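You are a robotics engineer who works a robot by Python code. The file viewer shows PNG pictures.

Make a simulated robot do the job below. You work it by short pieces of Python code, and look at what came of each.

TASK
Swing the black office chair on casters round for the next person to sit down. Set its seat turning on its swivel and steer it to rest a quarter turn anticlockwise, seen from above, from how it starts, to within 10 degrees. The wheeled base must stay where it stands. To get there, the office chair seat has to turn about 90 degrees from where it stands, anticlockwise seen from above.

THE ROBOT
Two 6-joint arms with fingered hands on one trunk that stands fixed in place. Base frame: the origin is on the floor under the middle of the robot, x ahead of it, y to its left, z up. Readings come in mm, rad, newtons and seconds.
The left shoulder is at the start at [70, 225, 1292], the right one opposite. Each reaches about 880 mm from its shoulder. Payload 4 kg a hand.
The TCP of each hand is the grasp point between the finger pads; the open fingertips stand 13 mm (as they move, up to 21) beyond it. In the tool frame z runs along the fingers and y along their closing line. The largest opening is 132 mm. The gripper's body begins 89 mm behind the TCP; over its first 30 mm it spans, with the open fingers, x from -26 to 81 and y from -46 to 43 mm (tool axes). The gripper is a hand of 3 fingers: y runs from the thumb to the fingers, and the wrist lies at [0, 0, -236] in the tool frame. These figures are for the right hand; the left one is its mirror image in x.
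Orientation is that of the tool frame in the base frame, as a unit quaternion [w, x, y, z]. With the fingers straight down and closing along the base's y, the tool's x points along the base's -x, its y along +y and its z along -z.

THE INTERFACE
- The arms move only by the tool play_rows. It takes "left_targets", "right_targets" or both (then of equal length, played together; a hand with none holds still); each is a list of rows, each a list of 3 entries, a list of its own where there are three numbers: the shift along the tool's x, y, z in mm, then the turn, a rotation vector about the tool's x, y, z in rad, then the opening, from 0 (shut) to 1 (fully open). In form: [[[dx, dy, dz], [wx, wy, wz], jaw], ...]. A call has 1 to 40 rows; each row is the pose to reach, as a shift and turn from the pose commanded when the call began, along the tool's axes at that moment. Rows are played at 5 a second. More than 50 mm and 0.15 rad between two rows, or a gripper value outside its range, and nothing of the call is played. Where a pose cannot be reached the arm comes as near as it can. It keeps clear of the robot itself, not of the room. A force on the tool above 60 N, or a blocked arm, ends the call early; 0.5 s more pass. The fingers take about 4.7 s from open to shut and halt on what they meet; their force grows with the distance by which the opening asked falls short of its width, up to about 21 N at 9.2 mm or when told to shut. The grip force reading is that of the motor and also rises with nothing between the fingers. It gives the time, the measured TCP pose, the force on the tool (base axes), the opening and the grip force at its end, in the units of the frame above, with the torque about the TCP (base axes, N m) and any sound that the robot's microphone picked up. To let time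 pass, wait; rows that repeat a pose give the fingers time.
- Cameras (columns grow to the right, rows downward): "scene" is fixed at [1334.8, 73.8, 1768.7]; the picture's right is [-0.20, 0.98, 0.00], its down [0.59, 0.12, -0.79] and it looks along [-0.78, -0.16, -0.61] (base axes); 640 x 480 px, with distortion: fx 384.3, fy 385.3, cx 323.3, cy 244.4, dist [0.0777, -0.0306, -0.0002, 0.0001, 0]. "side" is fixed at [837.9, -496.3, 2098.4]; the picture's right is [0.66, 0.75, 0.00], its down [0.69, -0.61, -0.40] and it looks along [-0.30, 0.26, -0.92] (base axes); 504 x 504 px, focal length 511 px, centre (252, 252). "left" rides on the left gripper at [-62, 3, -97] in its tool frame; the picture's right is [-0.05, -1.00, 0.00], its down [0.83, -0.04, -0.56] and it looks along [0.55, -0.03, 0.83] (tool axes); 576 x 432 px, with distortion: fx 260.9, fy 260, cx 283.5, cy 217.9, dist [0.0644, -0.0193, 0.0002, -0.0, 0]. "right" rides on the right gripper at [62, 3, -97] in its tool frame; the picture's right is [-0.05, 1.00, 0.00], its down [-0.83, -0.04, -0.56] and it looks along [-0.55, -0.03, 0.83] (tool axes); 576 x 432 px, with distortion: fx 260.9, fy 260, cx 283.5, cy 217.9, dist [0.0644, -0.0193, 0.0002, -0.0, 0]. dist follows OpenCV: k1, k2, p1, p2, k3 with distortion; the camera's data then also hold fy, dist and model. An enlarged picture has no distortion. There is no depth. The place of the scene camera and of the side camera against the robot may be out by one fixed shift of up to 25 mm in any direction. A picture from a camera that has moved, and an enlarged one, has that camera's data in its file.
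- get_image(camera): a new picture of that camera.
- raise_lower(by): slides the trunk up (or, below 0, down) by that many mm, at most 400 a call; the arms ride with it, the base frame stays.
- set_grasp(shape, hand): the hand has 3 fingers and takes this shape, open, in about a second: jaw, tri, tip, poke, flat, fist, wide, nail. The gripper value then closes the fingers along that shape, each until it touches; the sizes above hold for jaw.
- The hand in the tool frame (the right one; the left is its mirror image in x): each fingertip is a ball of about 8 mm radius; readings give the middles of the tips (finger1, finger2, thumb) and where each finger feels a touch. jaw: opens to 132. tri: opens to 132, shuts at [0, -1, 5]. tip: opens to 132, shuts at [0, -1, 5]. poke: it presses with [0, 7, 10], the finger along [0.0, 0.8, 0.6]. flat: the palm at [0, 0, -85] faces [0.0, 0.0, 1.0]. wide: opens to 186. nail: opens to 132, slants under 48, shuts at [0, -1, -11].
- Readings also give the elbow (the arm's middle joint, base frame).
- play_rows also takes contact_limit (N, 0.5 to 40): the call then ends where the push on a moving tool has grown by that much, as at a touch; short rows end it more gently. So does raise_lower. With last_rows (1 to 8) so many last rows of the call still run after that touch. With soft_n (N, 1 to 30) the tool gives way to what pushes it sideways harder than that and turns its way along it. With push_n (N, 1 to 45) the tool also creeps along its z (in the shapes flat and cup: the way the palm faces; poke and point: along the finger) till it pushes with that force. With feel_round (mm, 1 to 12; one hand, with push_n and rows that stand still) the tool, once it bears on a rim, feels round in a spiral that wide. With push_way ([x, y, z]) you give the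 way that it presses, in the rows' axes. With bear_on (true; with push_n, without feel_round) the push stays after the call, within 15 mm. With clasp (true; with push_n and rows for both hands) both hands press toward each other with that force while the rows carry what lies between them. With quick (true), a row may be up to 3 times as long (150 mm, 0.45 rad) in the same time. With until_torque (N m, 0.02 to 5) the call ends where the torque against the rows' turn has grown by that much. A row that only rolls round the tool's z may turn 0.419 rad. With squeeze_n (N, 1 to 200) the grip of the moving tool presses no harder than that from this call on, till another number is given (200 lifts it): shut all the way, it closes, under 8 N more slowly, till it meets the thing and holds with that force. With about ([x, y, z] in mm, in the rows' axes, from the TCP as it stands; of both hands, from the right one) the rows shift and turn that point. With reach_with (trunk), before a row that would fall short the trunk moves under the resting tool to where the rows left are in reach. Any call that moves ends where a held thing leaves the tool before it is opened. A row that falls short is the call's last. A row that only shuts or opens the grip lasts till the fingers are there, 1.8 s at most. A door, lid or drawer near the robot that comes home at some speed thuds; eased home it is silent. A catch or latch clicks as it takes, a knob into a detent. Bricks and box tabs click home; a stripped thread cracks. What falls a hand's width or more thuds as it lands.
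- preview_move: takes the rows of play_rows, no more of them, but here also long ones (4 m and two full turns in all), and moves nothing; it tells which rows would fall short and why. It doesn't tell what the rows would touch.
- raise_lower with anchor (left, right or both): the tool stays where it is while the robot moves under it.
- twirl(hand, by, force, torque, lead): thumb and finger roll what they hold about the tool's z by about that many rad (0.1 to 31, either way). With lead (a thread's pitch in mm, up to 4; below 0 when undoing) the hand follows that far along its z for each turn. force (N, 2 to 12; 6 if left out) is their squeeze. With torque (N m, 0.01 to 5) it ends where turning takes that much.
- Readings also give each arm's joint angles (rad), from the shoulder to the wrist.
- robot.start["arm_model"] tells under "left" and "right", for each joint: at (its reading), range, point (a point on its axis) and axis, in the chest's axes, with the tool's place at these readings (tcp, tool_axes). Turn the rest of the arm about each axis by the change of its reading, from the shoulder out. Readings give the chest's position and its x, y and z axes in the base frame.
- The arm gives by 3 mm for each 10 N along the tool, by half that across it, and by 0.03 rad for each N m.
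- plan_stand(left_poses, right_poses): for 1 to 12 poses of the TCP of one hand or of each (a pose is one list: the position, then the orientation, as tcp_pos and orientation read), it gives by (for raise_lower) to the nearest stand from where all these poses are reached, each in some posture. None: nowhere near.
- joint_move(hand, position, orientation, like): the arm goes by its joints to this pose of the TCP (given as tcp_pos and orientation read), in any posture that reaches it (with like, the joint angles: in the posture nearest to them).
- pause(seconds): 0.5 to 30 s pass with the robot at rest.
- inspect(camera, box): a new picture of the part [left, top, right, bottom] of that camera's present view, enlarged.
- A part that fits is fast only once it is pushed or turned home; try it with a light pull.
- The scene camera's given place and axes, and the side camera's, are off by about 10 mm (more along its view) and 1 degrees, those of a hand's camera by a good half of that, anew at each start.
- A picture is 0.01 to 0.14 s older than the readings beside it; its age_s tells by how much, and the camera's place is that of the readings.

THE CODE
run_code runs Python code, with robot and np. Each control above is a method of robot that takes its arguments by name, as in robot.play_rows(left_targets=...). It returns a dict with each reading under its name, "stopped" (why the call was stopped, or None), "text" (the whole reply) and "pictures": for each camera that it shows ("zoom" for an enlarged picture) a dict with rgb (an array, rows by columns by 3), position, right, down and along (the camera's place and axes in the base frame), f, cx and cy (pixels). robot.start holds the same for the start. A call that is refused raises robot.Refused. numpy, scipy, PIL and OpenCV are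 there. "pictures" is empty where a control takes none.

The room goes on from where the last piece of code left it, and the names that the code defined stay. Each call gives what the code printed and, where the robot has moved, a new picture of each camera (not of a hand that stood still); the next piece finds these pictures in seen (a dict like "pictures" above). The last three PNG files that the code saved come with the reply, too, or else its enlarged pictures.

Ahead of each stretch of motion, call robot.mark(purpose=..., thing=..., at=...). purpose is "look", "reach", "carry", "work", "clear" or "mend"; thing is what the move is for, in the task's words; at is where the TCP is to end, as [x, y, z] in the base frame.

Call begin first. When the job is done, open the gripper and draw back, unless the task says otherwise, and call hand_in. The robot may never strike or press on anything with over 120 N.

Request:
begin()

```text
The code runs in /workdir/runs/start0.
time: 0.0
left_tcp_pos: [548.4, 225.1, 1377.7]
left_orientation: [-0.001, 0.0, 1.0, 0.0]
left_force: [-0.2, -0.3, -0.1]
left_ft_torque: [0.03, -0.02, -0.01]
left_opening: 131.9
left_gripper_force: 0.1
left_shape: jaw
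left_fingertips: [[-10.9, 73.4, 4.5], [13.0, 74.0, 4.9], [-0.3, -75.6, 4.2]]
left_joint angles: [2.82, 0.0, 0.0, 1.23, 0.0, -1.573, 1.571]
left_elbow: [203.5, 224.7, 1589.8]
right_tcp_pos: [431.3, -458.2, 1483.9]
right_orientation: [-0.013, -0.002, 1.0, -0.002]
right_force: [-0.7, 0.2, 0.5]
right_ft_torque: [0.0, 0.01, 0.02]
right_opening: 131.7
right_gripper_force: 0.1
right_shape: jaw
right_fingertips: [[12.2, 74.3, 5.2], [-11.8, 73.5, 4.8], [0.4, -75.8, 4.2]]
right_joint angles: [3.0, 0.45, 0.0, 0.946, -0.499, -1.995, -1.862]
right_elbow: [139.4, -365.7, 1575.4]
trunk travel left (down, up): [-825.0, 15.0]
chest position: [25.1, 0.3, 1291.9]
chest axes: [[0.9998, -0.0002, -0.019], [0.0002, 1.0, 0.0], [0.019, 0.0, 0.9998]]
at 0 s; pictures: scene, right, left, side
```

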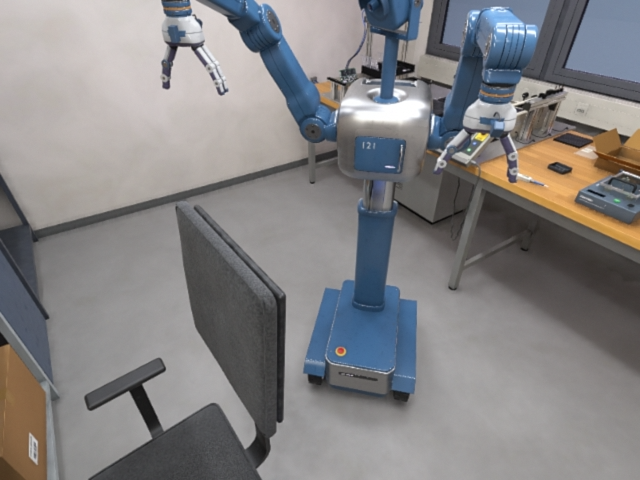

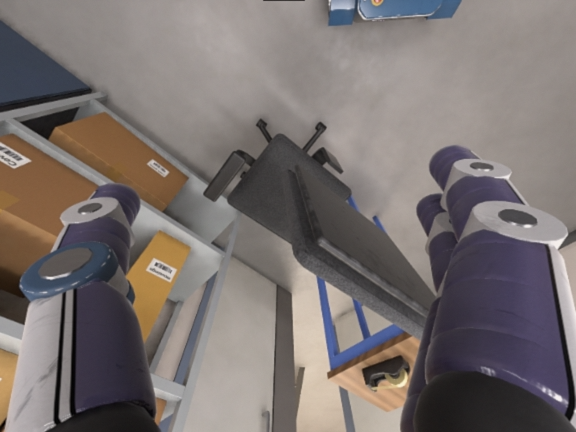

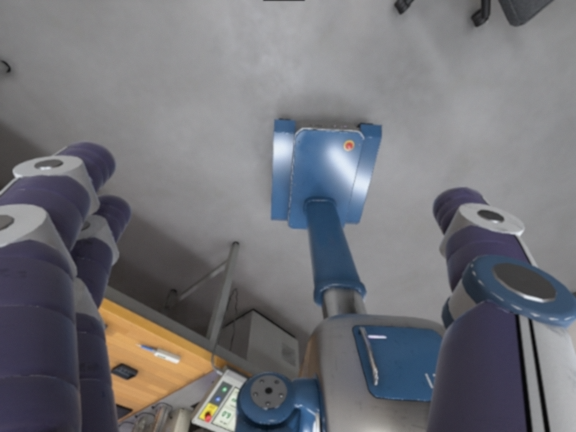

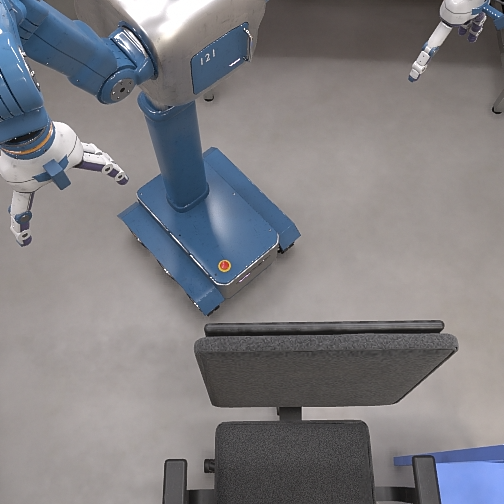

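```python
import numpy as np, cv2
from PIL import Image
S=robot.start
print(S.keys())
for k,p in S['pictures'].items():
    print(k,{a:b for a,b in p.items() if a!='rgb'})
    im=Image.fromarray(p['rgb']); im.save(f's_{k}_orig.png')
print(S['arm_model'])
for k in ['scene','side','right']:
    im=Image.fromarray(S['pictures'][k]['rgb']); im.resize((im.width*2,im.height*2),Image.LANCZOS).save(f's_{k}.png')
```

```text
dict_keys(['stopped', 'text', 'time', 'left_tcp_pos', 'left_orientation', 'left_force', 'left_ft_torque', 'left_opening', 'left_gripper_force', 'left_shape', 'left_fingertips', 'left_joint angles', 'left_elbow', 'right_tcp_pos', 'right_orientation', 'right_force', 'right_ft_torque', 'right_opening', 'right_gripper_force', 'right_shape', 'right_fingertips', 'right_joint angles', 'right_elbow', 'trunk travel left (down, up)', 'chest position', 'chest axes', 'pictures', 'arm_model'])
scene {'position': array([1334.8,   73.8, 1768.7]), 'right': array([-0.2018,  0.9794,  0.    ]), 'down': array([ 0.5947,  0.1225, -0.7945]), 'along': array([-0.7782, -0.1603, -0.6072]), 'f': 384.3, 'cx': 323.3, 'cy': 244.4, 'fy': 385.3, 'dist': array([ 0.0777, -0.0306, -0.0002,  0.0001,  0.    ]), 'model': 'radial', 'age_s': 0.029}
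right {'position': array([ 370.7, -455.3, 1583.9]), 'right': array([ 0.0463,  0.9989, -0.0066]), 'down': array([ 0.8444, -0.0355,  0.5344]), 'along': array([ 0.5336, -0.0303, -0.8452]), 'f': 260.9, 'cx': 283.5, 'cy': 217.9, 'fy': 260.0, 'dist': array([ 0.0644, -0.0193,  0.0002, -0.    ,  0.    ]), 'model': 'radial', 'age_s': 0.033}
left {'position': array([ 611. ,  227.9, 1475. ]), 'right': array([ 5.120e-02, -9.987e-01, -2.000e-04]), 'down': array([-0.8302, -0.0428,  0.5557]), 'along': array([-0.555 , -0.0283, -0.8313]), 'f': 260.9, 'cx': 283.5, 'cy': 217.9, 'fy': 260.0, 'dist': array([ 0.0644, -0.0193,  0.0002, -0.    ,  0.    ]), 'model': 'radial', 'age_s': 0.017}
side {'position': array([ 837.9, -496.3, 2098.4]), 'right': array([0.6609, 0.7505, 0.    ]), 'down': array([ 0.6877, -0.6056, -0.4003]), 'along': array([-0.3004,  0.2646, -0.9164]), 'f': 511.1, 'cx': 252.0, 'cy': 252.0, 'age_s': 0.02}
{'left': {'at': [2.81975, 0.0, 0.0, 1.23046, 0.0, -1.57184, 1.5708], 'range': [[-1.15192, 2.96706], [-0.40143, 2.56563], [0.0, 0.0], [0.03491, 2.51327], [-2.86234, 2.86234], [-2.00713, 2.00713], [-3.00197, 3.00197]], 'point': [[45.4, 155.0, 1.3], [45.4, 225.0, 1.3], [74.2, 225.0, 93.7], [170.2, 225.1, 300.3], [270.6, 225.1, 334.1], [486.3, 225.1, 342.2], [488.3, 225.1, 287.2]], 'axis': [[0.0, -1.0, 0.0], [-0.9545, 0.0, 0.2982], [0.0, 0.0, 0.0], [0.0, 1.0, -0.0001], [-0.9993, 0.0, -0.0376], [0.0, -1.0, 0.0], [-0.0365, 0.0, 0.9993]], 'slides': [False, False, False, False, False, False, False], 'tcp': [494.9, 225.1, 106.0], 'tool_axes': [[-0.9993, 0.0, -0.0365], [0.0, 1.0, 0.0], [0.0365, 0.0, -0.9993]]}, 'right': {'at': [3.00092, 0.45082, 0.0, 0.94649, -0.49864, -1.99561, -1.86157], 'range': [[-1.15192, 2.96706], [-0.40143, 2.56563], [0.0, 0.0], [0.03491, 2.51327], [-2.86234, 2.86234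], [-2.00713, 2.00713], [-3.00197, 3.00197]], 'point': [[45.4, -155.0, 1.3], [45.4, -225.0, 1.3], [55.9, -267.1, 87.8], [110.4, -365.5, 285.9], [183.9, -401.9, 352.8], [371.6, -456.9, 444.3], [372.2, -457.1, 389.3]], 'axis': [[0.0, -1.0, 0.0], [0.9926, 0.0, -0.1213], [0.0, 0.0, 0.0], [0.0529, 0.9001, 0.4324], [0.8693, -0.2546, 0.4238], [-0.2815, -0.9596, 0.0008], [0.012, -0.0044, -0.9999]], 'slides': [False, False, False, False, False, False, False], 'tcp': [374.4, -457.9, 208.0], 'tool_axes': [[-0.9999, -0.0054, -0.012], [-0.0054, 1.0, -0.0045], [0.012, -0.0044, -0.9999]]}}
at 0 s; pictures: s_scene.png, s_side.png, s_right.png
```

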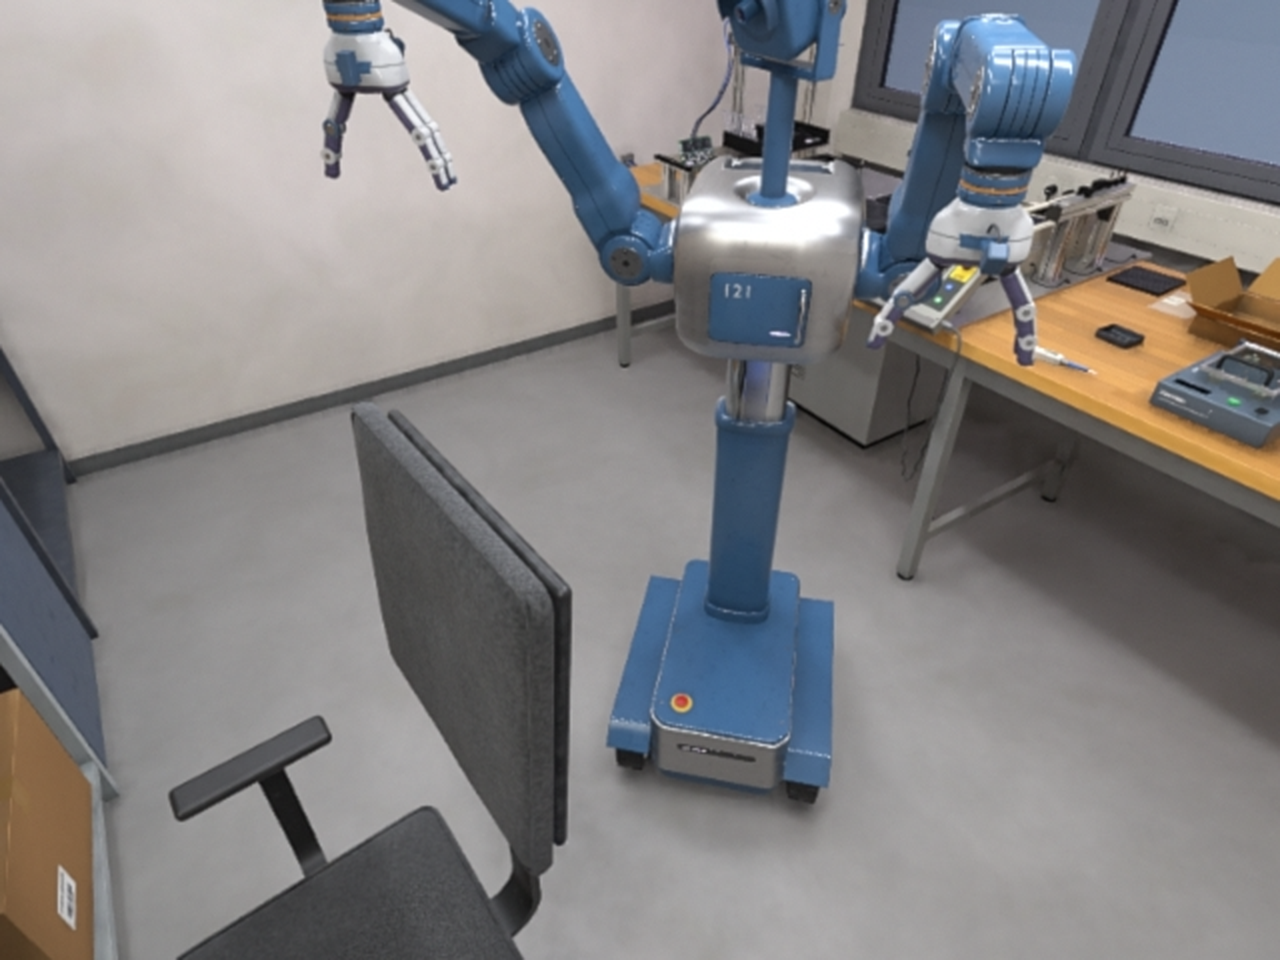

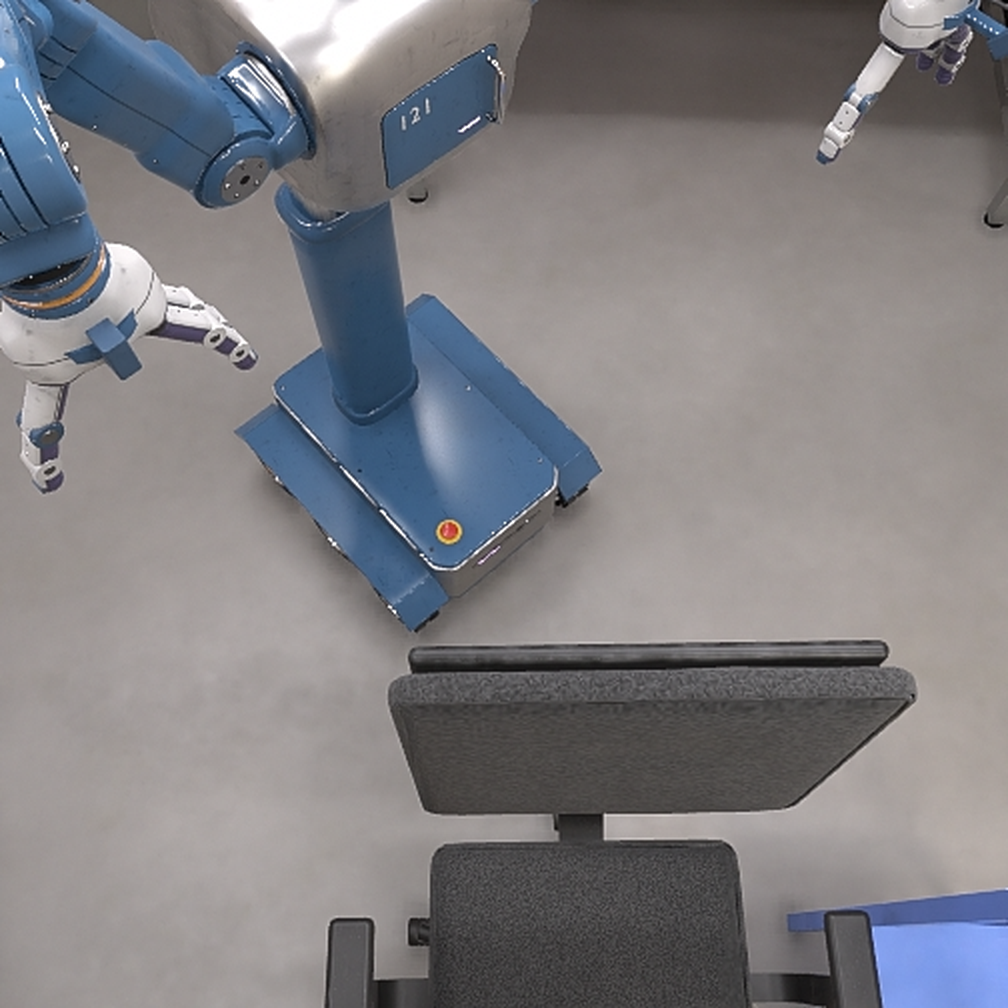

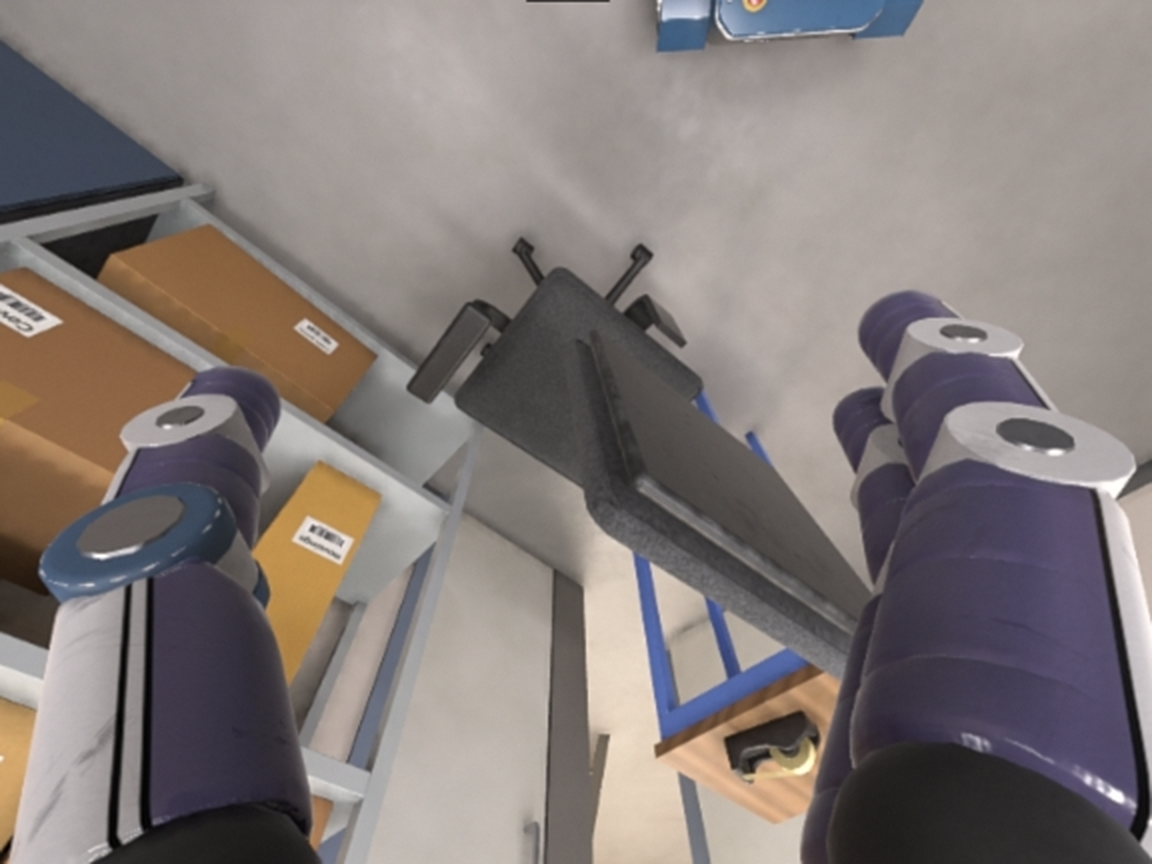

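```python
Z={}
def zoom(name,cam,box):
    r=robot.inspect(camera=cam,box=box)
    p=r['pictures']['zoom']; Z[name]=p
    print(name,p['rgb'].shape,{a:b for a,b in p.items() if a!='rgb'})
    Image.fromarray(p['rgb']).save(name+'.png')
    return p
zoom('z1','scene',[140,180,320,360])
zoom('z2','side',[150,290,480,504])
zoom('z3','right',[190,100,390,300])
```

```text
z1 (480, 640, 3) {'position': array([1334.8,   73.8, 1768.7]), 'right': array([-0.2018,  0.9794,  0.    ]), 'down': array([ 0.5947,  0.1225, -0.7945]), 'along': array([-0.7782, -0.1603, -0.6072]), 'f': 1032.6, 'cx': 566.7, 'cy': 172.1, 'age_s': 0.029}
z2 (504, 504, 3) {'position': array([ 837.9, -496.3, 2098.4]), 'right': array([0.6609, 0.7505, 0.    ]), 'down': array([ 0.6877, -0.6056, -0.4003]), 'along': array([-0.3004,  0.2646, -0.9164]), 'f': 780.5, 'cx': 155.8, 'cy': 119.1, 'age_s': 0.02}
z3 (435, 576, 3) {'position': array([ 370.7, -455.3, 1583.9]), 'right': array([ 0.0463,  0.9989, -0.0066]), 'down': array([ 0.8444, -0.0355,  0.5344]), 'along': array([ 0.5336, -0.0303, -0.8452]), 'f': 571.2, 'cx': 274.1, 'cy': 255.8, 'age_s': 0.033}
at 0 s; pictures: z1.png, z2.png, z3.png
```

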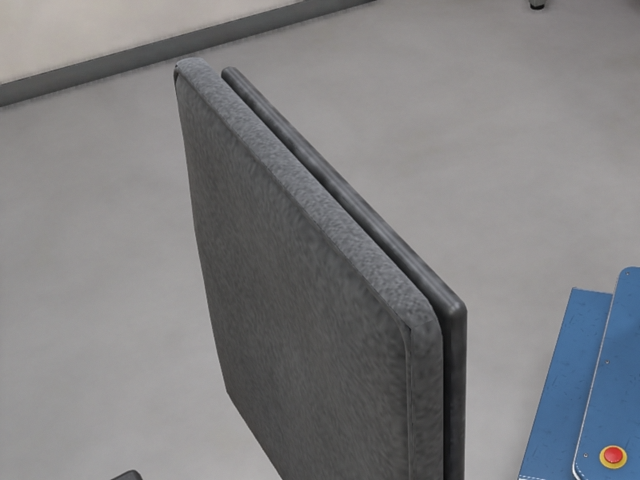

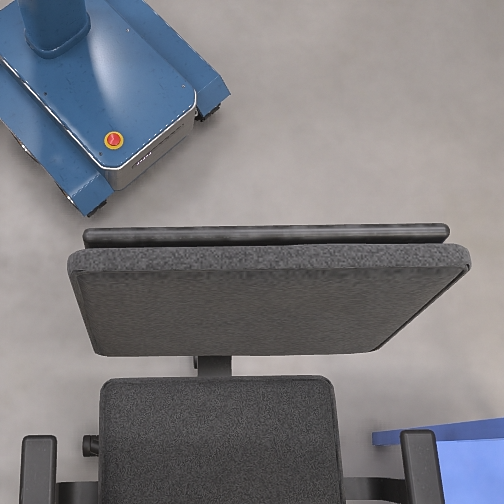

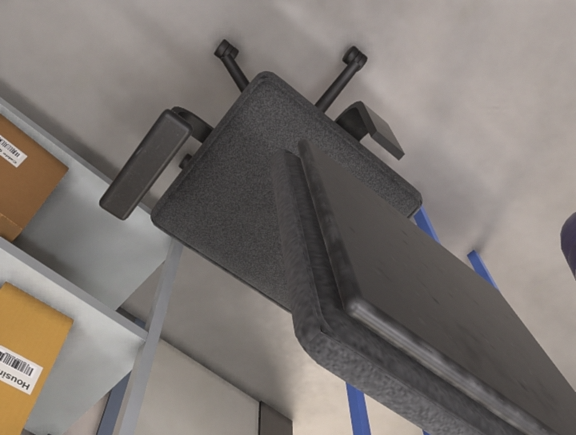

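```python
def ray(p,u,v):
    fx=p['f']; fy=p.get('fy',fx)
    if 'dist' in p and p['dist'] is not None:
        K=np.array([[fx,0,p['cx']],[0,fy,p['cy']],[0,0,1]])
        x,y=cv2.undistortPoints(np.array([[[u,v]]],float),K,np.array(p['dist'],float))[0,0]
    else:
        x=(u-p['cx'])/fx; y=(v-p['cy'])/fy
    d=np.array(p['right'])*x+np.array(p['down'])*y+np.array(p['along'])
    return np.array(p['position'],float),d/np.linalg.norm(d)
def tri(*rs):
    A=np.zeros((3,3));b=np.zeros(3)
    for o,d in rs:
        M=np.eye(3)-np.outer(d,d);A+=M;b+=M@o
    X=np.linalg.solve(A,b)
    return X.round(1),[round(float(np.linalg.norm(np.cross(X-o,d))),1) for o,d in rs]
def atz(r,z):
    o,d=r; return (o+d*(z-o[2])/d[2]).round(1)
def proj(p,X):
    X=np.atleast_2d(np.array(X,float))-p['position']
    c=np.stack([X@p['right'],X@p['down'],X@p['along']],1)
    fx=p['f']; fy=p.get('fy',fx)
    K=np.array([[fx,0,p['cx']],[0,fy,p['cy']],[0,0,1]])
    return cv2.projectPoints(c,np.zeros(3),np.zeros(3),K,np.array(p.get('dist',np.zeros(5)),float))[0][:,0]
P0=S['pictures']
print('A',tri(ray(Z['z1'],228,70),ray(Z['z2'],88,233),ray(Z['z3'],353,305)))
print('A2',tri(ray(Z['z1'],228,70),ray(Z['z2'],88,233)))
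print('B',tri(ray(Z['z1'],457,307),ray(Z['z2'],445,228)))
print('seat rr',tri(ray(P0['scene'],215,404),ray(P0['side'],219,424),ray(P0['right'],281,135)))
print('arm rear outer',tri(ray(P0['scene'],160,358),ray(P0['side'],166,460),ray(Z['z3'],167,110)))
print('arm rear inner',tri(ray(P0['scene'],165,367),ray(P0['side'],186,460),ray(Z['z3'],191,127)))
print('arm front outer',tri(ray(P0['scene'],85,397),ray(Z['z3'],99,204)))
print('arm front inner',tri(ray(P0['scene'],89,408),ray(Z['z3'],123,219)))
print('estop',tri(ray(P0['scene'],341,351),ray(P0['side'],224.5,265.5),ray(P0['left'],349,146)))
for q in [(226,50),(355,57)]: print('caster',atz(ray(Z['z3'],*q),60))
zoom('z4','right',[240,105,350,185])
zoom('z5','left',[380,0,576,70])
zoom('z6','scene',[60,330,300,480])
```

```text
A (array([ 612.3, -402.9, 1266.7]), [11.9, 5.9, 11.0])
A2 (array([ 613.7, -396.3, 1269.1]), [7.3, 7.3])
B (array([ 868.5, -102.6, 1274.6]), [6.2, 6.2])
seat rr (array([ 661.8, -476.8,  453.4]), [12.1, 1.4, 11.3])
arm rear outer (array([ 656.9, -638.9,  669.5]), [13.7, 6.6, 10.7])
arm rear inner (array([ 688.5, -601.8,  671.6]), [13.8, 9.5, 11.8])
arm front outer (array([ 819.2, -786.5,  668. ]), [11.2, 11.2])
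arm front inner (array([ 849.7, -748.3,  671. ]), [11.2, 11.2])
estop (array([225.6, -84.5, 296.1]), [12.9, 8.9, 10.0])
caster [ 702.  -604.6   60. ]
caster [ 734.3 -272.9   60. ]
z4 (435, 576, 3) {'position': array([ 370.7, -455.3, 1583.9]), 'right': array([ 0.0463,  0.9989, -0.0066]), 'down': array([ 0.8444, -0.0355,  0.5344]), 'along': array([ 0.5336, -0.0303, -0.8452]), 'f': 1371.4, 'cx': 228.0, 'cy': 598.3, 'age_s': 0.033}
z5 (435, 576, 3) {'position': array([ 611. ,  227.9, 1475. ]), 'right': array([ 5.120e-02, -9.987e-01, -2.000e-04]), 'down': array([-0.8302, -0.0428,  0.5557]), 'along': array([-0.555 , -0.0283, -0.8313]), 'f': 812.2, 'cx': -289.5, 'cy': 658.5, 'age_s': 0.017}
z6 (480, 640, 3) {'position': array([1334.8,   73.8, 1768.7]), 'right': array([-0.2018,  0.9794,  0.    ]), 'down': array([ 0.5947,  0.1225, -0.7945]), 'along': array([-0.7782, -0.1603, -0.6072]), 'f': 1056.7, 'cx': 702.5, 'cy': -174.5, 'age_s': 0.029}
at 0 s; pictures: z4.png, z5.png, z6.png
```

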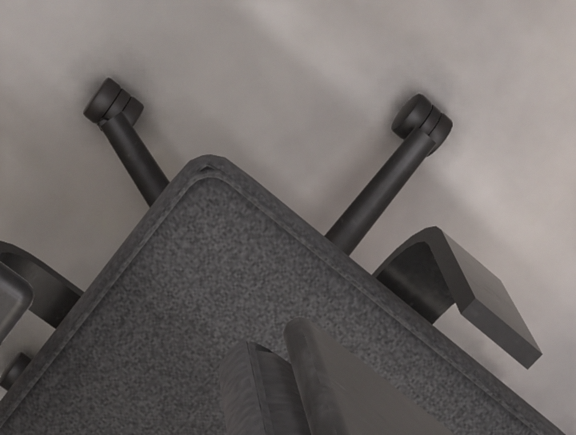

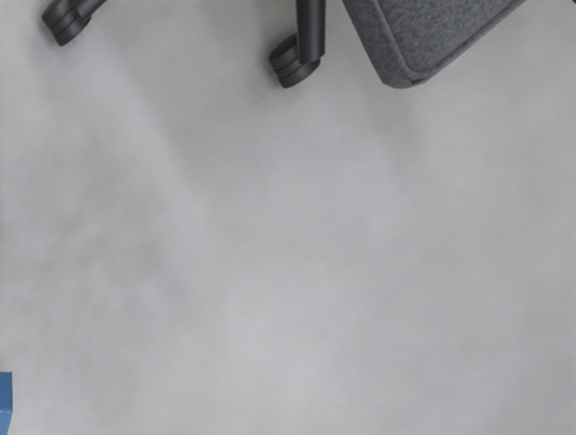

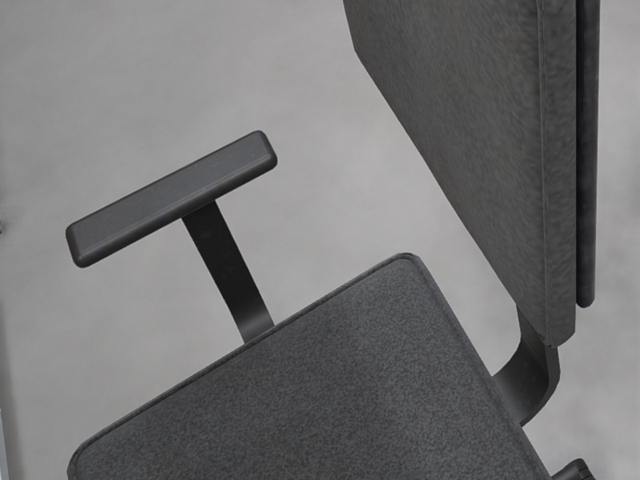

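```python
def zoomg(name,cam,box,scale=1.6):
    r=robot.inspect(camera=cam,box=box)
    p=r['pictures']['zoom']; Z[name]=p
    Image.fromarray(p['rgb']).save(name+'.png')
    return p
from scipy.spatial.transform import Rotation as Rot
def q2R(q): return Rot.from_quat([q[1],q[2],q[3],q[0]]).as_matrix()
def R2q(R):
    q=Rot.from_matrix(R).as_quat(); return [q[3],q[0],q[1],q[2]]
tips={h:np.array(S[h+'_tcp_pos'])+np.array(S[h+'_fingertips'])@q2R(S[h+'_orientation']).T for h in ['left','right']}
print(tips)
def mosaic(names,fn,pts=None,cols=2):
    ims=[]
    for n in names:
        im=np.zeros((504,640,3),np.uint8); a=Z[n]['rgb'].copy()
        if pts is not None:
            for u,v in proj(Z[n],pts):
                if 0<=u<a.shape[1] and 0<=v<a.shape[0]: cv2.circle(a,(int(round(u)),int(round(v))),3,(255,0,0),1)
        im[:a.shape[0],:a.shape[1]]=a; ims.append(im)
    while len(ims)%cols: ims.append(np.zeros((504,640,3),np.uint8))
    Image.fromarray(np.vstack([np.hstack(ims[i:i+cols]) for i in range(0,len(ims),cols)])).save(fn)
def zq(name,cam,box):
    Z[name]=robot.inspect(camera=cam,box=box)['pictures']['zoom']
zq('a1','scene',[140,20,260,110]); zq('a2','scene',[420,110,540,200]); zq('a3','side',[0,120,140,260]); zq('a4','side',[394,0,504,110])
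mosaic(['a1','a2','a3','a4'],'m1.png',np.vstack([tips['left'],tips['right']]))
zq('b1','scene',[270,275,450,410]); zq('b2','side',[110,130,310,330]); zq('b3','left',[250,110,410,230]); zq('b4','right',[320,0,470,110])
mosaic(['b1','b2','b3','b4'],'m2.png')
```

```text
{'left': array([[ 559.29097821,  298.5       , 1373.17820902],
       [ 535.39022601,  299.1       , 1372.82600977],
       [ 548.69159941,  149.5       , 1373.4994084 ]]), 'right': array([[ 418.66807565, -383.97041234, 1478.72575584],
       [ 442.67340911, -384.67404379, 1478.50469377],
       [ 431.09807854, -534.01738172, 1480.01105974]])}
at 0 s; pictures: m1.png, m2.png
```

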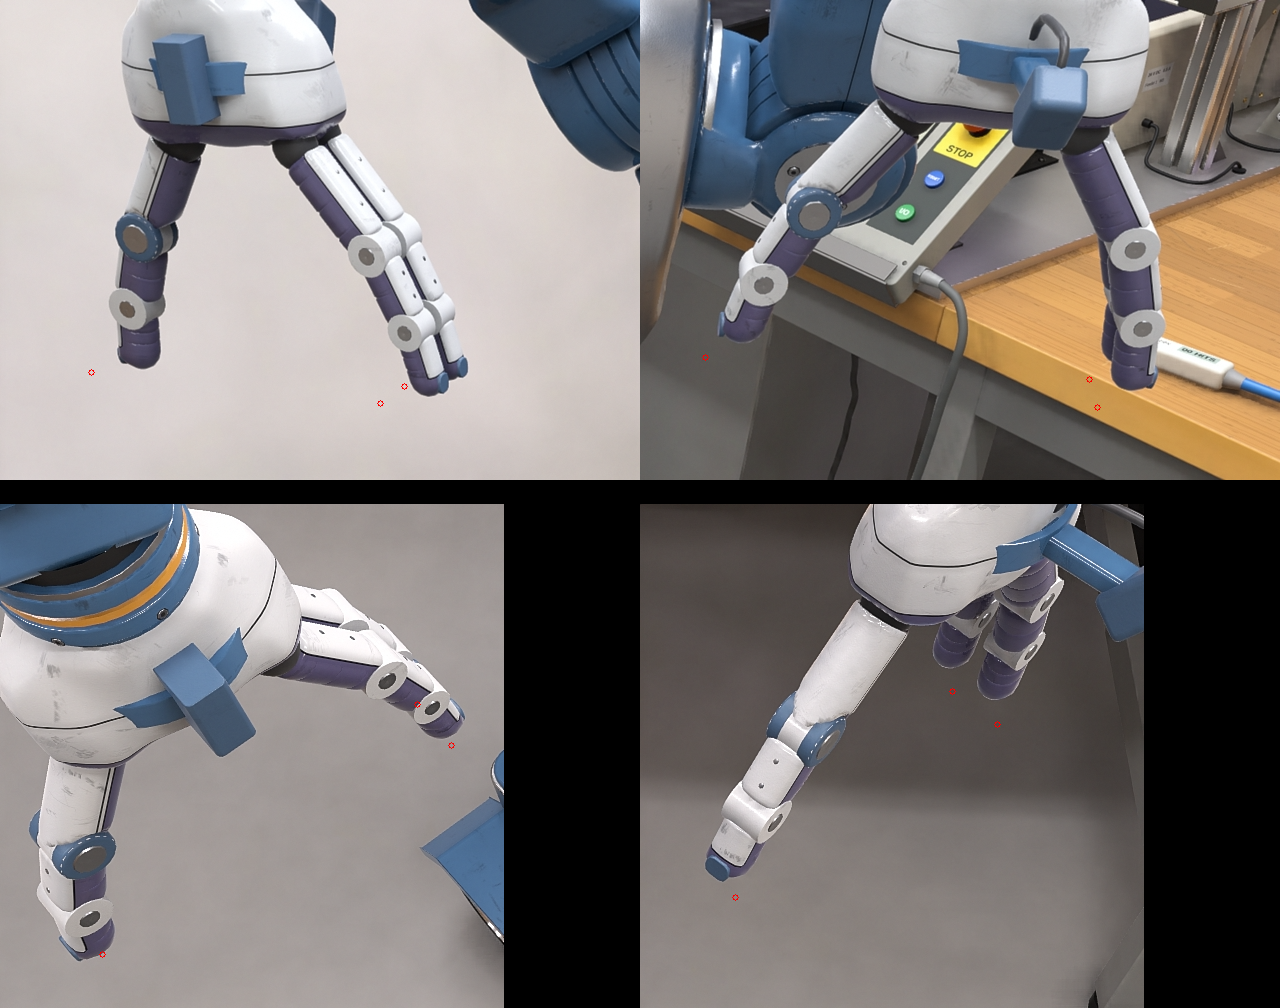

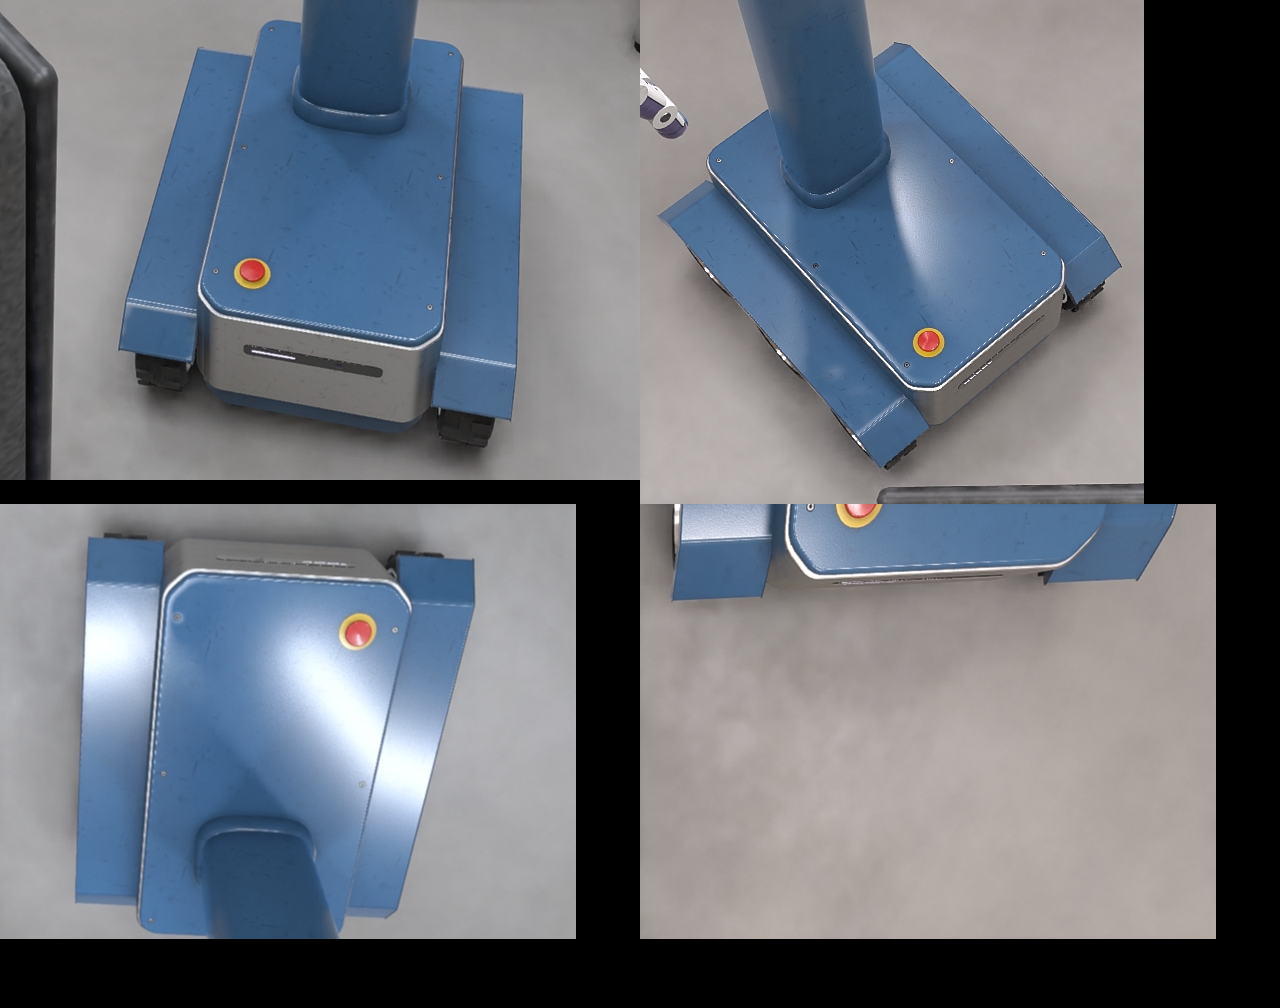

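```python
from scipy.optimize import least_squares
camof={'a1':'scene','a2':'scene','a3':'side','a4':'side','b1':'scene','b2':'side','b3':'left','b4':'right','z1':'scene','z2':'side','z3':'right','z4':'right','z5':'left','z6':'scene'}
for k in P0: Z['P'+k]=P0[k]; camof['P'+k]=k
known={'rt':tips['right'][2],'rf1':tips['right'][0],'rf2':tips['right'][1],'lt':tips['left'][2],'lf1':tips['left'][0],'lf2':tips['left'][1]}
obs=[('a1','rt',140,348),('a1','rf2',428,376),('a1','rf1',450,360),('a2','lt',105,320),('a2','lf1',493,369),('a2','lf2',484,342),
('a3','rt',92,434),('a3','rf2',442,213),('a4','lt',95,354),('a4','lf1',358,176),('a4','lf2',313,144)]
def add(z,d,ox=0,oy=0):
    for k,(u,v) in d.items(): obs.append((z,k,u-ox,v-oy))
add('b1',dict(FR=(216,271),FL=(430,307),MR=(244,147),ML=(441,178),RR=(272,29),RL=(451,54),es=(252,270),oR=(119,349),oL=(511,419),iR=(192,361),iL=(434,406)))
add('b2',dict(FR=(906,365),FL=(1043,253),MR=(816,265),ML=(951,161),RR=(719,160),es=(928,341),oR=(882,468),oL=(1121,265),iR=(929,428),iL=(1081,303)),640)
add('b3',dict(FR=(395,630),FL=(178,617),MR=(362,784),ML=(163,773),RL=(151,919),es=(357,632),oR=(474,559),oL=(88,537),iL=(163,541),iR=(398,556)),0,504)
add('b4',dict(FR=(810,507),oR=(672,600),iR=(763,597),oL=(1138,579),iL=(1049,583)),640,504)
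add('z1',dict(A=(229,73),B=(456,309)));add('z2',dict(A=(89,235),B=(443,230)));add('z3',dict(A=(355,306),aro=(167,110),ari=(191,127),afo=(99,204),afi=(123,219)))
add('z2',dict(aro=(24,437),ari=(56,437),srr=(106,383)));add('z6',dict(aro=(261,131),ari=(275,155),afo=(67,227),afi=(78,257),srr=(407,258)));add('z4',dict(srr=(208,168)))
cams=['scene','side','left','right']
def corr(p,c):
    q=dict(p); R0=np.stack([p['right'],p['down'],p['along']],1)
    R=R0@Rot.from_rotvec(c[3:6]).as_matrix()
    q['position']=np.array(p['position'])+R0@c[:3]; q['right'],q['down'],q['along']=R.T
    return q
def solve():
    global C,PTS
    free=sorted({o[1] for o in obs}-set(known))
    x0=np.concatenate([np.zeros(24)]+[tri(*[ray(Z[o[0]],o[2],o[3]) for o in obs if o[1]==k])[0] for k in free])
    def res(x,show=False):
        C={c:x[6*i:6*i+6] for i,c in enumerate(cams)}
        P=dict(known);P.update({k:x[24+3*i:27+3*i] for i,k in enumerate(free)})
        r=[];cc={}
        for z,k,u,v in obs:
            if z not in cc: cc[z]=corr(Z[z],C[camof[z]])
            p=cc[z]; e=(proj(p,P[k])[0]-[u,v])*np.linalg.norm(P[k]-p['position'])/p['f']
            if show and np.linalg.norm(e)>3: print(z,k,e.round(1))
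            r+=list(e/2)
        for c in cams:
            s=(18,0.017) if c in('scene','side') else (5,0.009)
            r+=list(C[c][:3]/s[0])+list(C[c][3:]/s[1])
        for a in 'FMRoi': r+=list((P[a+'R']*[1,-1,1]-P[a+'L'])/2)
        return (np.array(r),C,P) if show else np.array(r)
    s=least_squares(res,x0,x_scale='jac',loss='soft_l1')
    r,C,PTS=res(s.x,True)
    for c in cams: print(c,C[c][:3].round(1),np.degrees(C[c][3:]).round(2))
    for k in free: print(k,PTS[k].round(1))
solve()
def cz(n): return corr(Z[n],C[camof[n]])
print('leg ends',tri(ray(cz('z4'),113,122),ray(cz('z5'),311,55)), )
print('wheels',tri(ray(cz('z4'),113,105),ray(cz('z5'),293,60)),tri(ray(cz('z4'),423,124),ray(cz('z5'),67,18)))
for z in (70,90): print([atz(ray(cz('z4'),*q),z) for q in [(113,122),(160,195),(423,138),(338,243)]])
```

```text
b2 iL [-4.9 -0.9]
z2 ari [-5.3 -2.1]
z2 srr [2.1 4.4]
scene [-16.4  16.6  -9.5] [ 0.03 -0.14  0.04]
side [-4.1  4.7  9.2] [-0.36  0.29  0.43]
left [0.2 0.1 1.5] [ 0.01 -0.04 -0.27]
right [-0.3  3.  -1.9] [-0.14  0.49 -0.16]
A [ 625.8 -407.4 1258.9]
B [ 878.3 -116.  1259.8]
FL [233.9 139.7 266.6]
FR [ 233.9 -140.9  266.5]
ML [ 13.4 140.5 267.3]
MR [  13.2 -140.6  267.9]
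RL [-234.6  140.   273. ]
RR [-234.7 -139.9  273.1]
afi [ 866.5 -753.4  666. ]
afo [ 835.4 -792.   663.6]
ari [ 700.  -608.4  662.9]
aro [ 668.5 -646.   660. ]
es [228.3 -92.7 272.5]
iL [300.6 160.5 154.5]
iR [ 299.8 -159.   154.7]
oL [300.  259.3 154.4]
oR [ 300.1 -259.5  154.4]
srr [ 677.6 -485.7  442.8]
leg ends (array([ 725.3, -594.3,   71.1]), [0.0, 0.0])
wheels (array([ 720.1, -597.6,   24.6]), [2.0, 2.0]) (array([ 749.8, -257.3,   34.6]), [0.5, 0.5])
[array([ 725.6, -594.4,   70. ]), array([ 805.7, -549.1,   70. ]), array([ 755.4, -261.1,   70. ]), array([ 867.3, -352.5,   70. ])]
[array([ 720.9, -592.5,   90. ]), array([ 800. , -547.9,   90. ]), array([ 750.4, -263.7,   90. ]), array([ 860.8, -353.8,   90. ])]
at 0 s; pictures: none, as the robot has not moved
```

```python
AX=np.array([969.5,-449.,0]); 
t0=(PTS['B']-PTS['A']);t0[2]=0;t0/=np.linalg.norm(t0); n0=np.array([t0[1],-t0[0],0]); ez=np.array([0,0,1.])
print(np.degrees(np.arctan2(t0[1],t0[0])))
def ch(X): X=np.array(X)-AX; return np.array([X@t0,X@n0,X[2]]).round(1)
for k in ['A','B','afi','afo','ari','aro','srr']: print(k,ch(PTS[k]))
for nm,a,b in [('seamA',('z1',178,70),('z2',76,271)),('seamB',('z1',409,328),('z2',468,265)),('botA',('z1',228,392),('z2',97,353)),('botB',('z6',547,345),('z2',376,350)),('spine',('z4',430,230),('z6',520,345))]:
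    X,e=tri(ray(cz(a[0]),*a[1:]),ray(cz(b[0]),*b[1:])); print(nm,ch(X),e)
def zq(name,cam,box):
    Z[name]=robot.inspect(camera=cam,box=box)['pictures']['zoom']; camof[name]=cam
zq('c1','scene',[235,265,315,335]);zq('c2','side',[400,300,480,380]);zq('c3','side',[175,300,255,380]);zq('c4','right',[270,210,370,290])
pts=[AX+t0*t+n0*n+ez*z for t in (-200,200) for n in (-295,-275,-235) for z in (1280,1230)]
old={k:Z[k] for k in ['c1','c2','c3','c4']}
for k in old: Z[k+'c']=cz(k)
mosaic([k+'c' for k in old],'m1.png',np.array(pts))
```

```text
49.10052314632203
A [-193.6 -287.  1258.9]
B [ 192.  -287.  1259.8]
afi [-297.5  121.4  666. ]
afo [-347.1  123.2  663.6]
ari [-296.9  -99.3  662.9]
aro [-346.   -98.6  660. ]
srr [-218.8 -196.6  442.8]
seamA [-205.5 -245.9 1271.4] [0.2, 0.2]
seamB [ 204.9 -244.3 1278.6] [0.3, 0.3]
botA [-211.  -209.4  858. ] [1.3, 1.3]
botB [ 208.4 -205.1  877.4] [0.6, 0.6]
spine [ -33.7 -265.1  419.6] [4.3, 4.3]
at 0 s; pictures: m1.png
```

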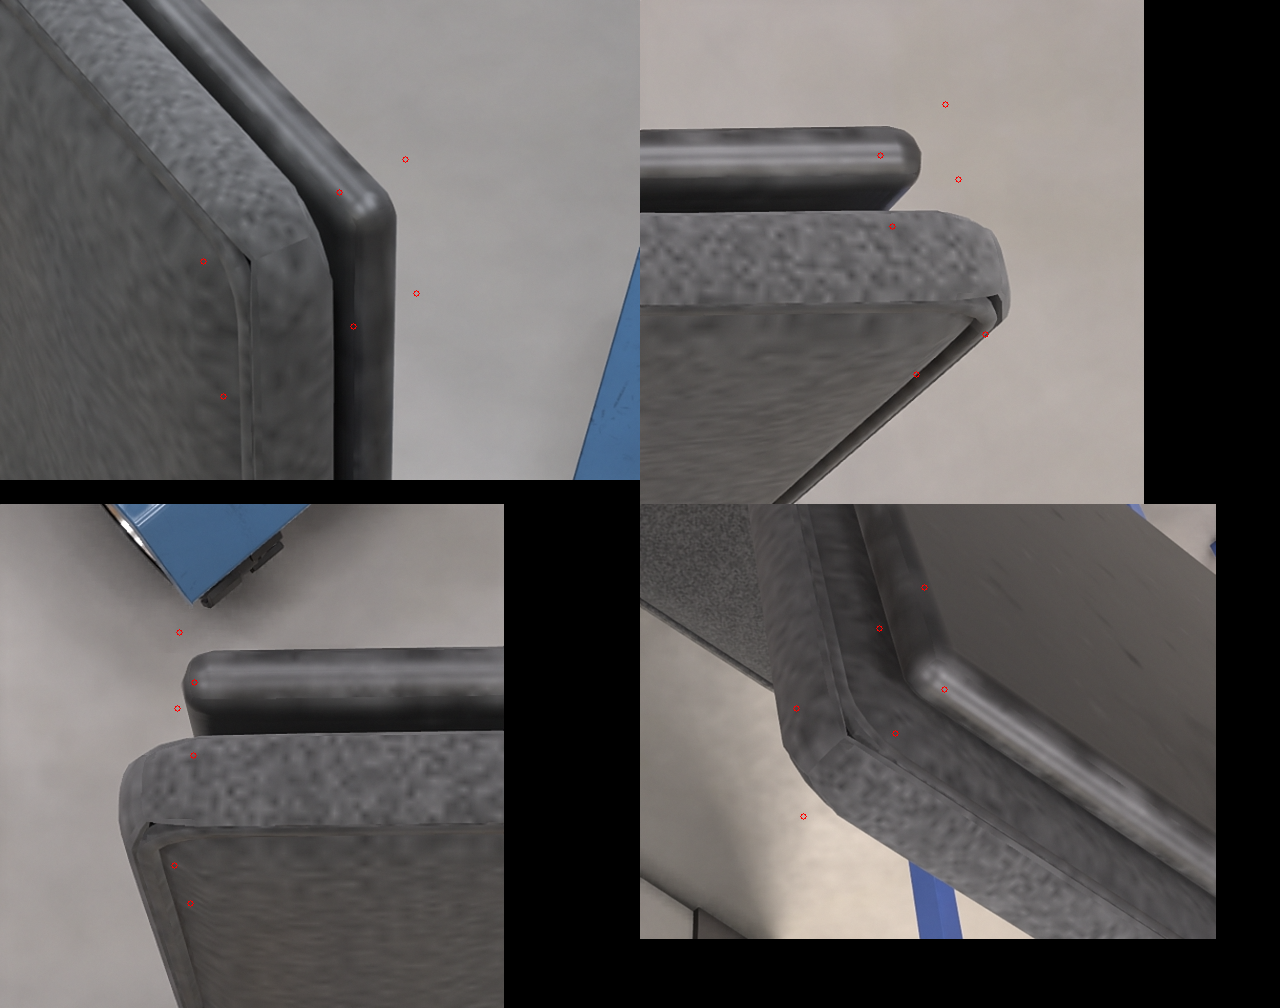

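```python
AM=S['arm_model']['right']
CH=np.array(S['chest position']); CR=np.array(S['chest axes']).T
def fk(q,full=False):
    R=np.eye(3);p=np.zeros(3);pts=[]
    for i in range(7):
        ax=np.array(AM['axis'][i]);pt=np.array(AM['point'][i])
        pts.append(CH+CR@(R@pt+p))
        if np.linalg.norm(ax)<.5: continue
        Ri=Rot.from_rotvec(ax/np.linalg.norm(ax)*(q[i]-AM['at'][i])).as_matrix()
        p=p+R@(pt-Ri@pt);R=R@Ri
    T=CH+CR@(R@np.array(AM['tcp'])+p); Rt=CR@R@np.array(AM['tool_axes']).T
    return (T,Rt,np.array(pts)) if full else (T,Rt)
T,Rt,pp=fk(S['right_joint angles'],True);print(T,Rt.round(3),pp.round(1))
SH=pp[1]
def Rz(a): return Rot.from_rotvec([0,0,a]).as_matrix()
d2r=np.radians
def gpose(phi,s,b,a,sig=-1,n=-265,z=1245,ax=None):
    ax=AX if ax is None else ax
    zt=np.sin(d2r(b))*n0-np.cos(d2r(b))*ez; yt=sig*(np.cos(d2r(b))*n0+np.sin(d2r(b))*ez)
    zt=np.cos(d2r(a))*zt-np.sin(d2r(a))*t0   # a>0: wrist toward B
    R=np.stack([np.cross(yt,zt),yt,zt],1)
    M=Rz(d2r(phi))
    return ax+M@(s*t0+n*n0)+ez*z, M@R
for b in (20,25,30,35):
  for s in (20,40,60,80,100,120):
    out=[]
    for phi in (0,15,30,45,60,75,90):
        ok=[a for a in range(-60,61) if np.linalg.norm((lambda P,R:P-236*R[:,2])(*gpose(phi,s,b,a))-SH)<=630]
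        out.append((min(ok),max(ok)) if ok else None)
    print(b,s,out)
```

```text
[ 403.63031593 -457.64672924 1492.74579165] [[-1.    -0.005 -0.007]
 [-0.005  1.    -0.006]
 [ 0.007 -0.006 -1.   ]] [[  70.5 -154.7 1292.3]
 [  70.5 -224.7 1292.3]
 [  82.7 -266.7 1378.6]
 [ 141.1 -365.  1575.7]
 [ 215.9 -401.4 1641.2]
 [ 405.3 -456.3 1729.1]
 [ 404.9 -456.6 1674.1]]
20 20 [(-60, -18), (-60, 4), (-33, 46), (-3, 60), (15, 60), (33, 60), (55, 60)]
20 40 [(-60, -23), (-60, -1), (-38, 42), (-8, 60), (10, 60), (27, 60), (48, 60)]
20 60 [(-60, -29), (-60, -6), (-42, 38), (-13, 60), (5, 60), (22, 60), (42, 60)]
20 80 [(-60, -35), (-60, -11), (-46, 34), (-18, 60), (1, 60), (17, 60), (36, 60)]
20 100 [(-60, -42), (-60, -16), (-50, 29), (-23, 60), (-4, 60), (12, 60), (31, 60)]
20 120 [(-60, -51), (-60, -22), (-53, 24), (-28, 60), (-9, 60), (8, 60), (26, 60)]
25 20 [(-60, -11), (-60, 15), (-44, 55), (-12, 60), (10, 60), (30, 60), (54, 60)]
25 40 [(-60, -17), (-60, 10), (-48, 52), (-17, 60), (5, 60), (25, 60), (47, 60)]
25 60 [(-60, -22), (-60, 5), (-52, 48), (-22, 60), (0, 60), (20, 60), (41, 60)]
25 80 [(-60, -28), (-60, 0), (-55, 44), (-26, 60), (-5, 60), (15, 60), (35, 60)]
25 100 [(-60, -34), (-60, -4), (-58, 40), (-31, 60), (-9, 60), (10, 60), (30, 60)]
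25 120 [(-60, -42), (-60, -10), (-60, 36), (-36, 60), (-14, 60), (5, 60), (25, 60)]
30 20 [(-60, -5), (-60, 23), (-51, 60), (-19, 60), (5, 60), (27, 60), (53, 60)]
30 40 [(-60, -10), (-60, 18), (-54, 57), (-24, 60), (0, 60), (22, 60), (46, 60)]
30 60 [(-60, -16), (-60, 14), (-57, 54), (-28, 60), (-4, 60), (17, 60), (40, 60)]
30 80 [(-60, -21), (-60, 9), (-60, 51), (-33, 60), (-9, 60), (12, 60), (34, 60)]
30 100 [(-60, -27), (-60, 5), (-60, 48), (-37, 60), (-14, 60), (7, 60), (29, 60)]
30 120 [(-60, -34), (-60, 0), (-60, 44), (-42, 60), (-19, 60), (2, 60), (24, 60)]
35 20 [(-60, 0), (-60, 29), (-56, 60), (-25, 60), (1, 60), (25, 60), (52, 60)]
35 40 [(-60, -5), (-60, 25), (-59, 60), (-30, 60), (-4, 60), (20, 60), (45, 60)]
35 60 [(-60, -10), (-60, 21), (-60, 59), (-34, 60), (-9, 60), (15, 60), (39, 60)]
35 80 [(-60, -15), (-60, 17), (-60, 56), (-38, 60), (-13, 60), (10, 60), (33, 60)]
35 100 [(-60, -21), (-60, 12), (-60, 53), (-42, 60), (-18, 60), (5, 60), (28, 60)]
35 120 [(-60, -27), (-60, 8), (-60, 49), (-46, 60), (-23, 60), (0, 60), (23, 60)]
at 0 s; pictures: none, as the robot has not moved
```

```python
L=np.array(S['chest axes']).T
CH=L@np.array(S['chest position']); CR=L@L
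T,Rt,pp=fk(S['right_joint angles'],True);print(T,Rt.round(3),q2R(S['right_orientation']).round(3),pp[1])
SH=pp[1]
for b in (10,15,20,25,30):
  for s in (40,60,80,100):
    out=[]
    for phi in (0,15,30,45,60,75,90):
        ok=[a for a in range(-60,61) if np.linalg.norm((lambda P,R:P-236*R[:,2])(*gpose(phi,s,b,a))-SH)<=630]
        out.append((min(ok),max(ok)) if ok else None)
    print(b,s,out)
lo,hi=np.array(AM['range']).T
idx=[0,1,3,4,5,6]
def ik(P,R,q0):
    def f(x):
        q=np.zeros(7);q[idx]=x;T,Rt=fk(q)
        return np.r_[T-P,300*Rot.from_matrix(R.T@Rt).as_rotvec()]
    l=lo.copy(); l[3]=0.19
    s=least_squares(f,np.clip(np.array(q0)[idx],l[idx]+1e-4,hi[idx]-1e-4),bounds=(l[idx],hi[idx]))
    q=np.zeros(7);q[idx]=s.x
    return q,np.linalg.norm(s.fun)
for sig in (-1,1):
    q=np.array(S['right_joint angles'])
    for phi in range(0,91,15):
        q,e=ik(*gpose(phi,70,25,-14+46*phi/90,sig),q);print(sig,phi,q.round(2),round(e,1))
```

```text
[ 431.82023057 -457.72745531 1484.77826649] [[-1.    -0.005 -0.026]
 [-0.005  1.    -0.006]
 [ 0.026 -0.006 -1.   ]] [[-1.    -0.004 -0.026]
 [-0.004  1.    -0.004]
 [ 0.026 -0.004 -1.   ]] [  94.96598972 -224.72317412 1290.73973079]
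10 40 [(-60, -27), (-60, -13), (-21, 32), (1, 60), (14, 60), (27, 60), (43, 60)]
10 60 [(-60, -32), (-60, -18), (-28, 24), (-4, 60), (9, 60), (22, 60), (38, 60)]
10 80 [(-60, -37), (-60, -22), (-36, 17), (-9, 60), (4, 60), (17, 60), (33, 60)]
10 100 [(-60, -43), (-60, -27), (-43, 11), (-14, 60), (-1, 60), (12, 60), (28, 60)]
15 40 [(-60, -20), (-60, 1), (-44, 52), (-10, 60), (8, 60), (24, 60), (42, 60)]
15 60 [(-60, -25), (-60, -4), (-49, 46), (-15, 60), (3, 60), (19, 60), (37, 60)]
15 80 [(-60, -30), (-60, -8), (-55, 41), (-20, 60), (-1, 60), (14, 60), (32, 60)]
15 100 [(-60, -36), (-60, -13), (-60, 35), (-25, 60), (-6, 60), (10, 60), (27, 60)]
20 40 [(-60, -13), (-60, 13), (-54, 60), (-19, 60), (3, 60), (21, 60), (41, 60)]
20 60 [(-60, -18), (-60, 8), (-58, 56), (-24, 60), (-2, 60), (17, 60), (36, 60)]
20 80 [(-60, -24), (-60, 3), (-60, 52), (-29, 60), (-7, 60), (12, 60), (31, 60)]
20 100 [(-60, -29), (-60, -2), (-60, 47), (-34, 60), (-12, 60), (7, 60), (26, 60)]
25 40 [(-60, -7), (-60, 22), (-60, 60), (-26, 60), (-2, 60), (19, 60), (41, 60)]
25 60 [(-60, -12), (-60, 17), (-60, 60), (-31, 60), (-6, 60), (14, 60), (35, 60)]
25 80 [(-60, -18), (-60, 12), (-60, 58), (-36, 60), (-11, 60), (9, 60), (30, 60)]
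25 100 [(-60, -23), (-60, 7), (-60, 54), (-41, 60), (-16, 60), (4, 60), (25, 60)]
30 40 [(-60, -2), (-60, 29), (-60, 60), (-32, 60), (-6, 60), (17, 60), (40, 60)]
30 60 [(-60, -7), (-60, 24), (-60, 60), (-37, 60), (-11, 60), (12, 60), (34, 60)]
30 80 [(-60, -12), (-60, 20), (-60, 60), (-41, 60), (-16, 60), (7, 60), (29, 60)]
30 100 [(-60, -17), (-60, 15), (-60, 59), (-46, 60), (-21, 60), (2, 60), (24, 60)]
-1 0 [ 2.13 -0.04  0.    0.57 -0.1  -1.06 -2.42] 0.0
-1 15 [ 2.37  0.05  0.    1.   -0.13 -0.91 -2.7 ] 0.0
-1 30 [ 2.5   0.17  0.    1.2  -0.24 -0.85 -2.96] 0.0
-1 45 [ 2.62  0.31  0.    1.43 -0.56 -0.69 -3.  ] 31.0
-1 60 [ 2.7   0.5   0.    1.56 -0.98 -0.56 -3.  ] 57.7
-1 75 [ 2.69  0.67  0.    1.56 -1.37 -0.45 -3.  ] 85.4
-1 90 [ 2.58  0.76  0.    1.43 -1.68 -0.24 -3.  ] 113.2
1 0 [ 2.13 -0.04  0.    0.57 -0.1  -1.06  0.72] 0.0
1 15 [ 2.37  0.05  0.    1.   -0.13 -0.91  0.44] 0.0
1 30 [ 2.5   0.17  0.    1.2  -0.24 -0.85  0.18] 0.0
1 45 [ 2.57  0.33  0.    1.28 -0.4  -0.81 -0.08] 0.0
1 60 [ 2.58  0.49  0.    1.24 -0.5  -0.77 -0.38] 0.0
1 75 [ 2.5   0.6   0.    1.06 -0.42 -0.76 -0.82] 0.0
1 90 [ 2.22  0.64  0.    0.59 -0.03 -0.88 -1.38] 0.0
at 0 s; pictures: none, as the robot has not moved
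```

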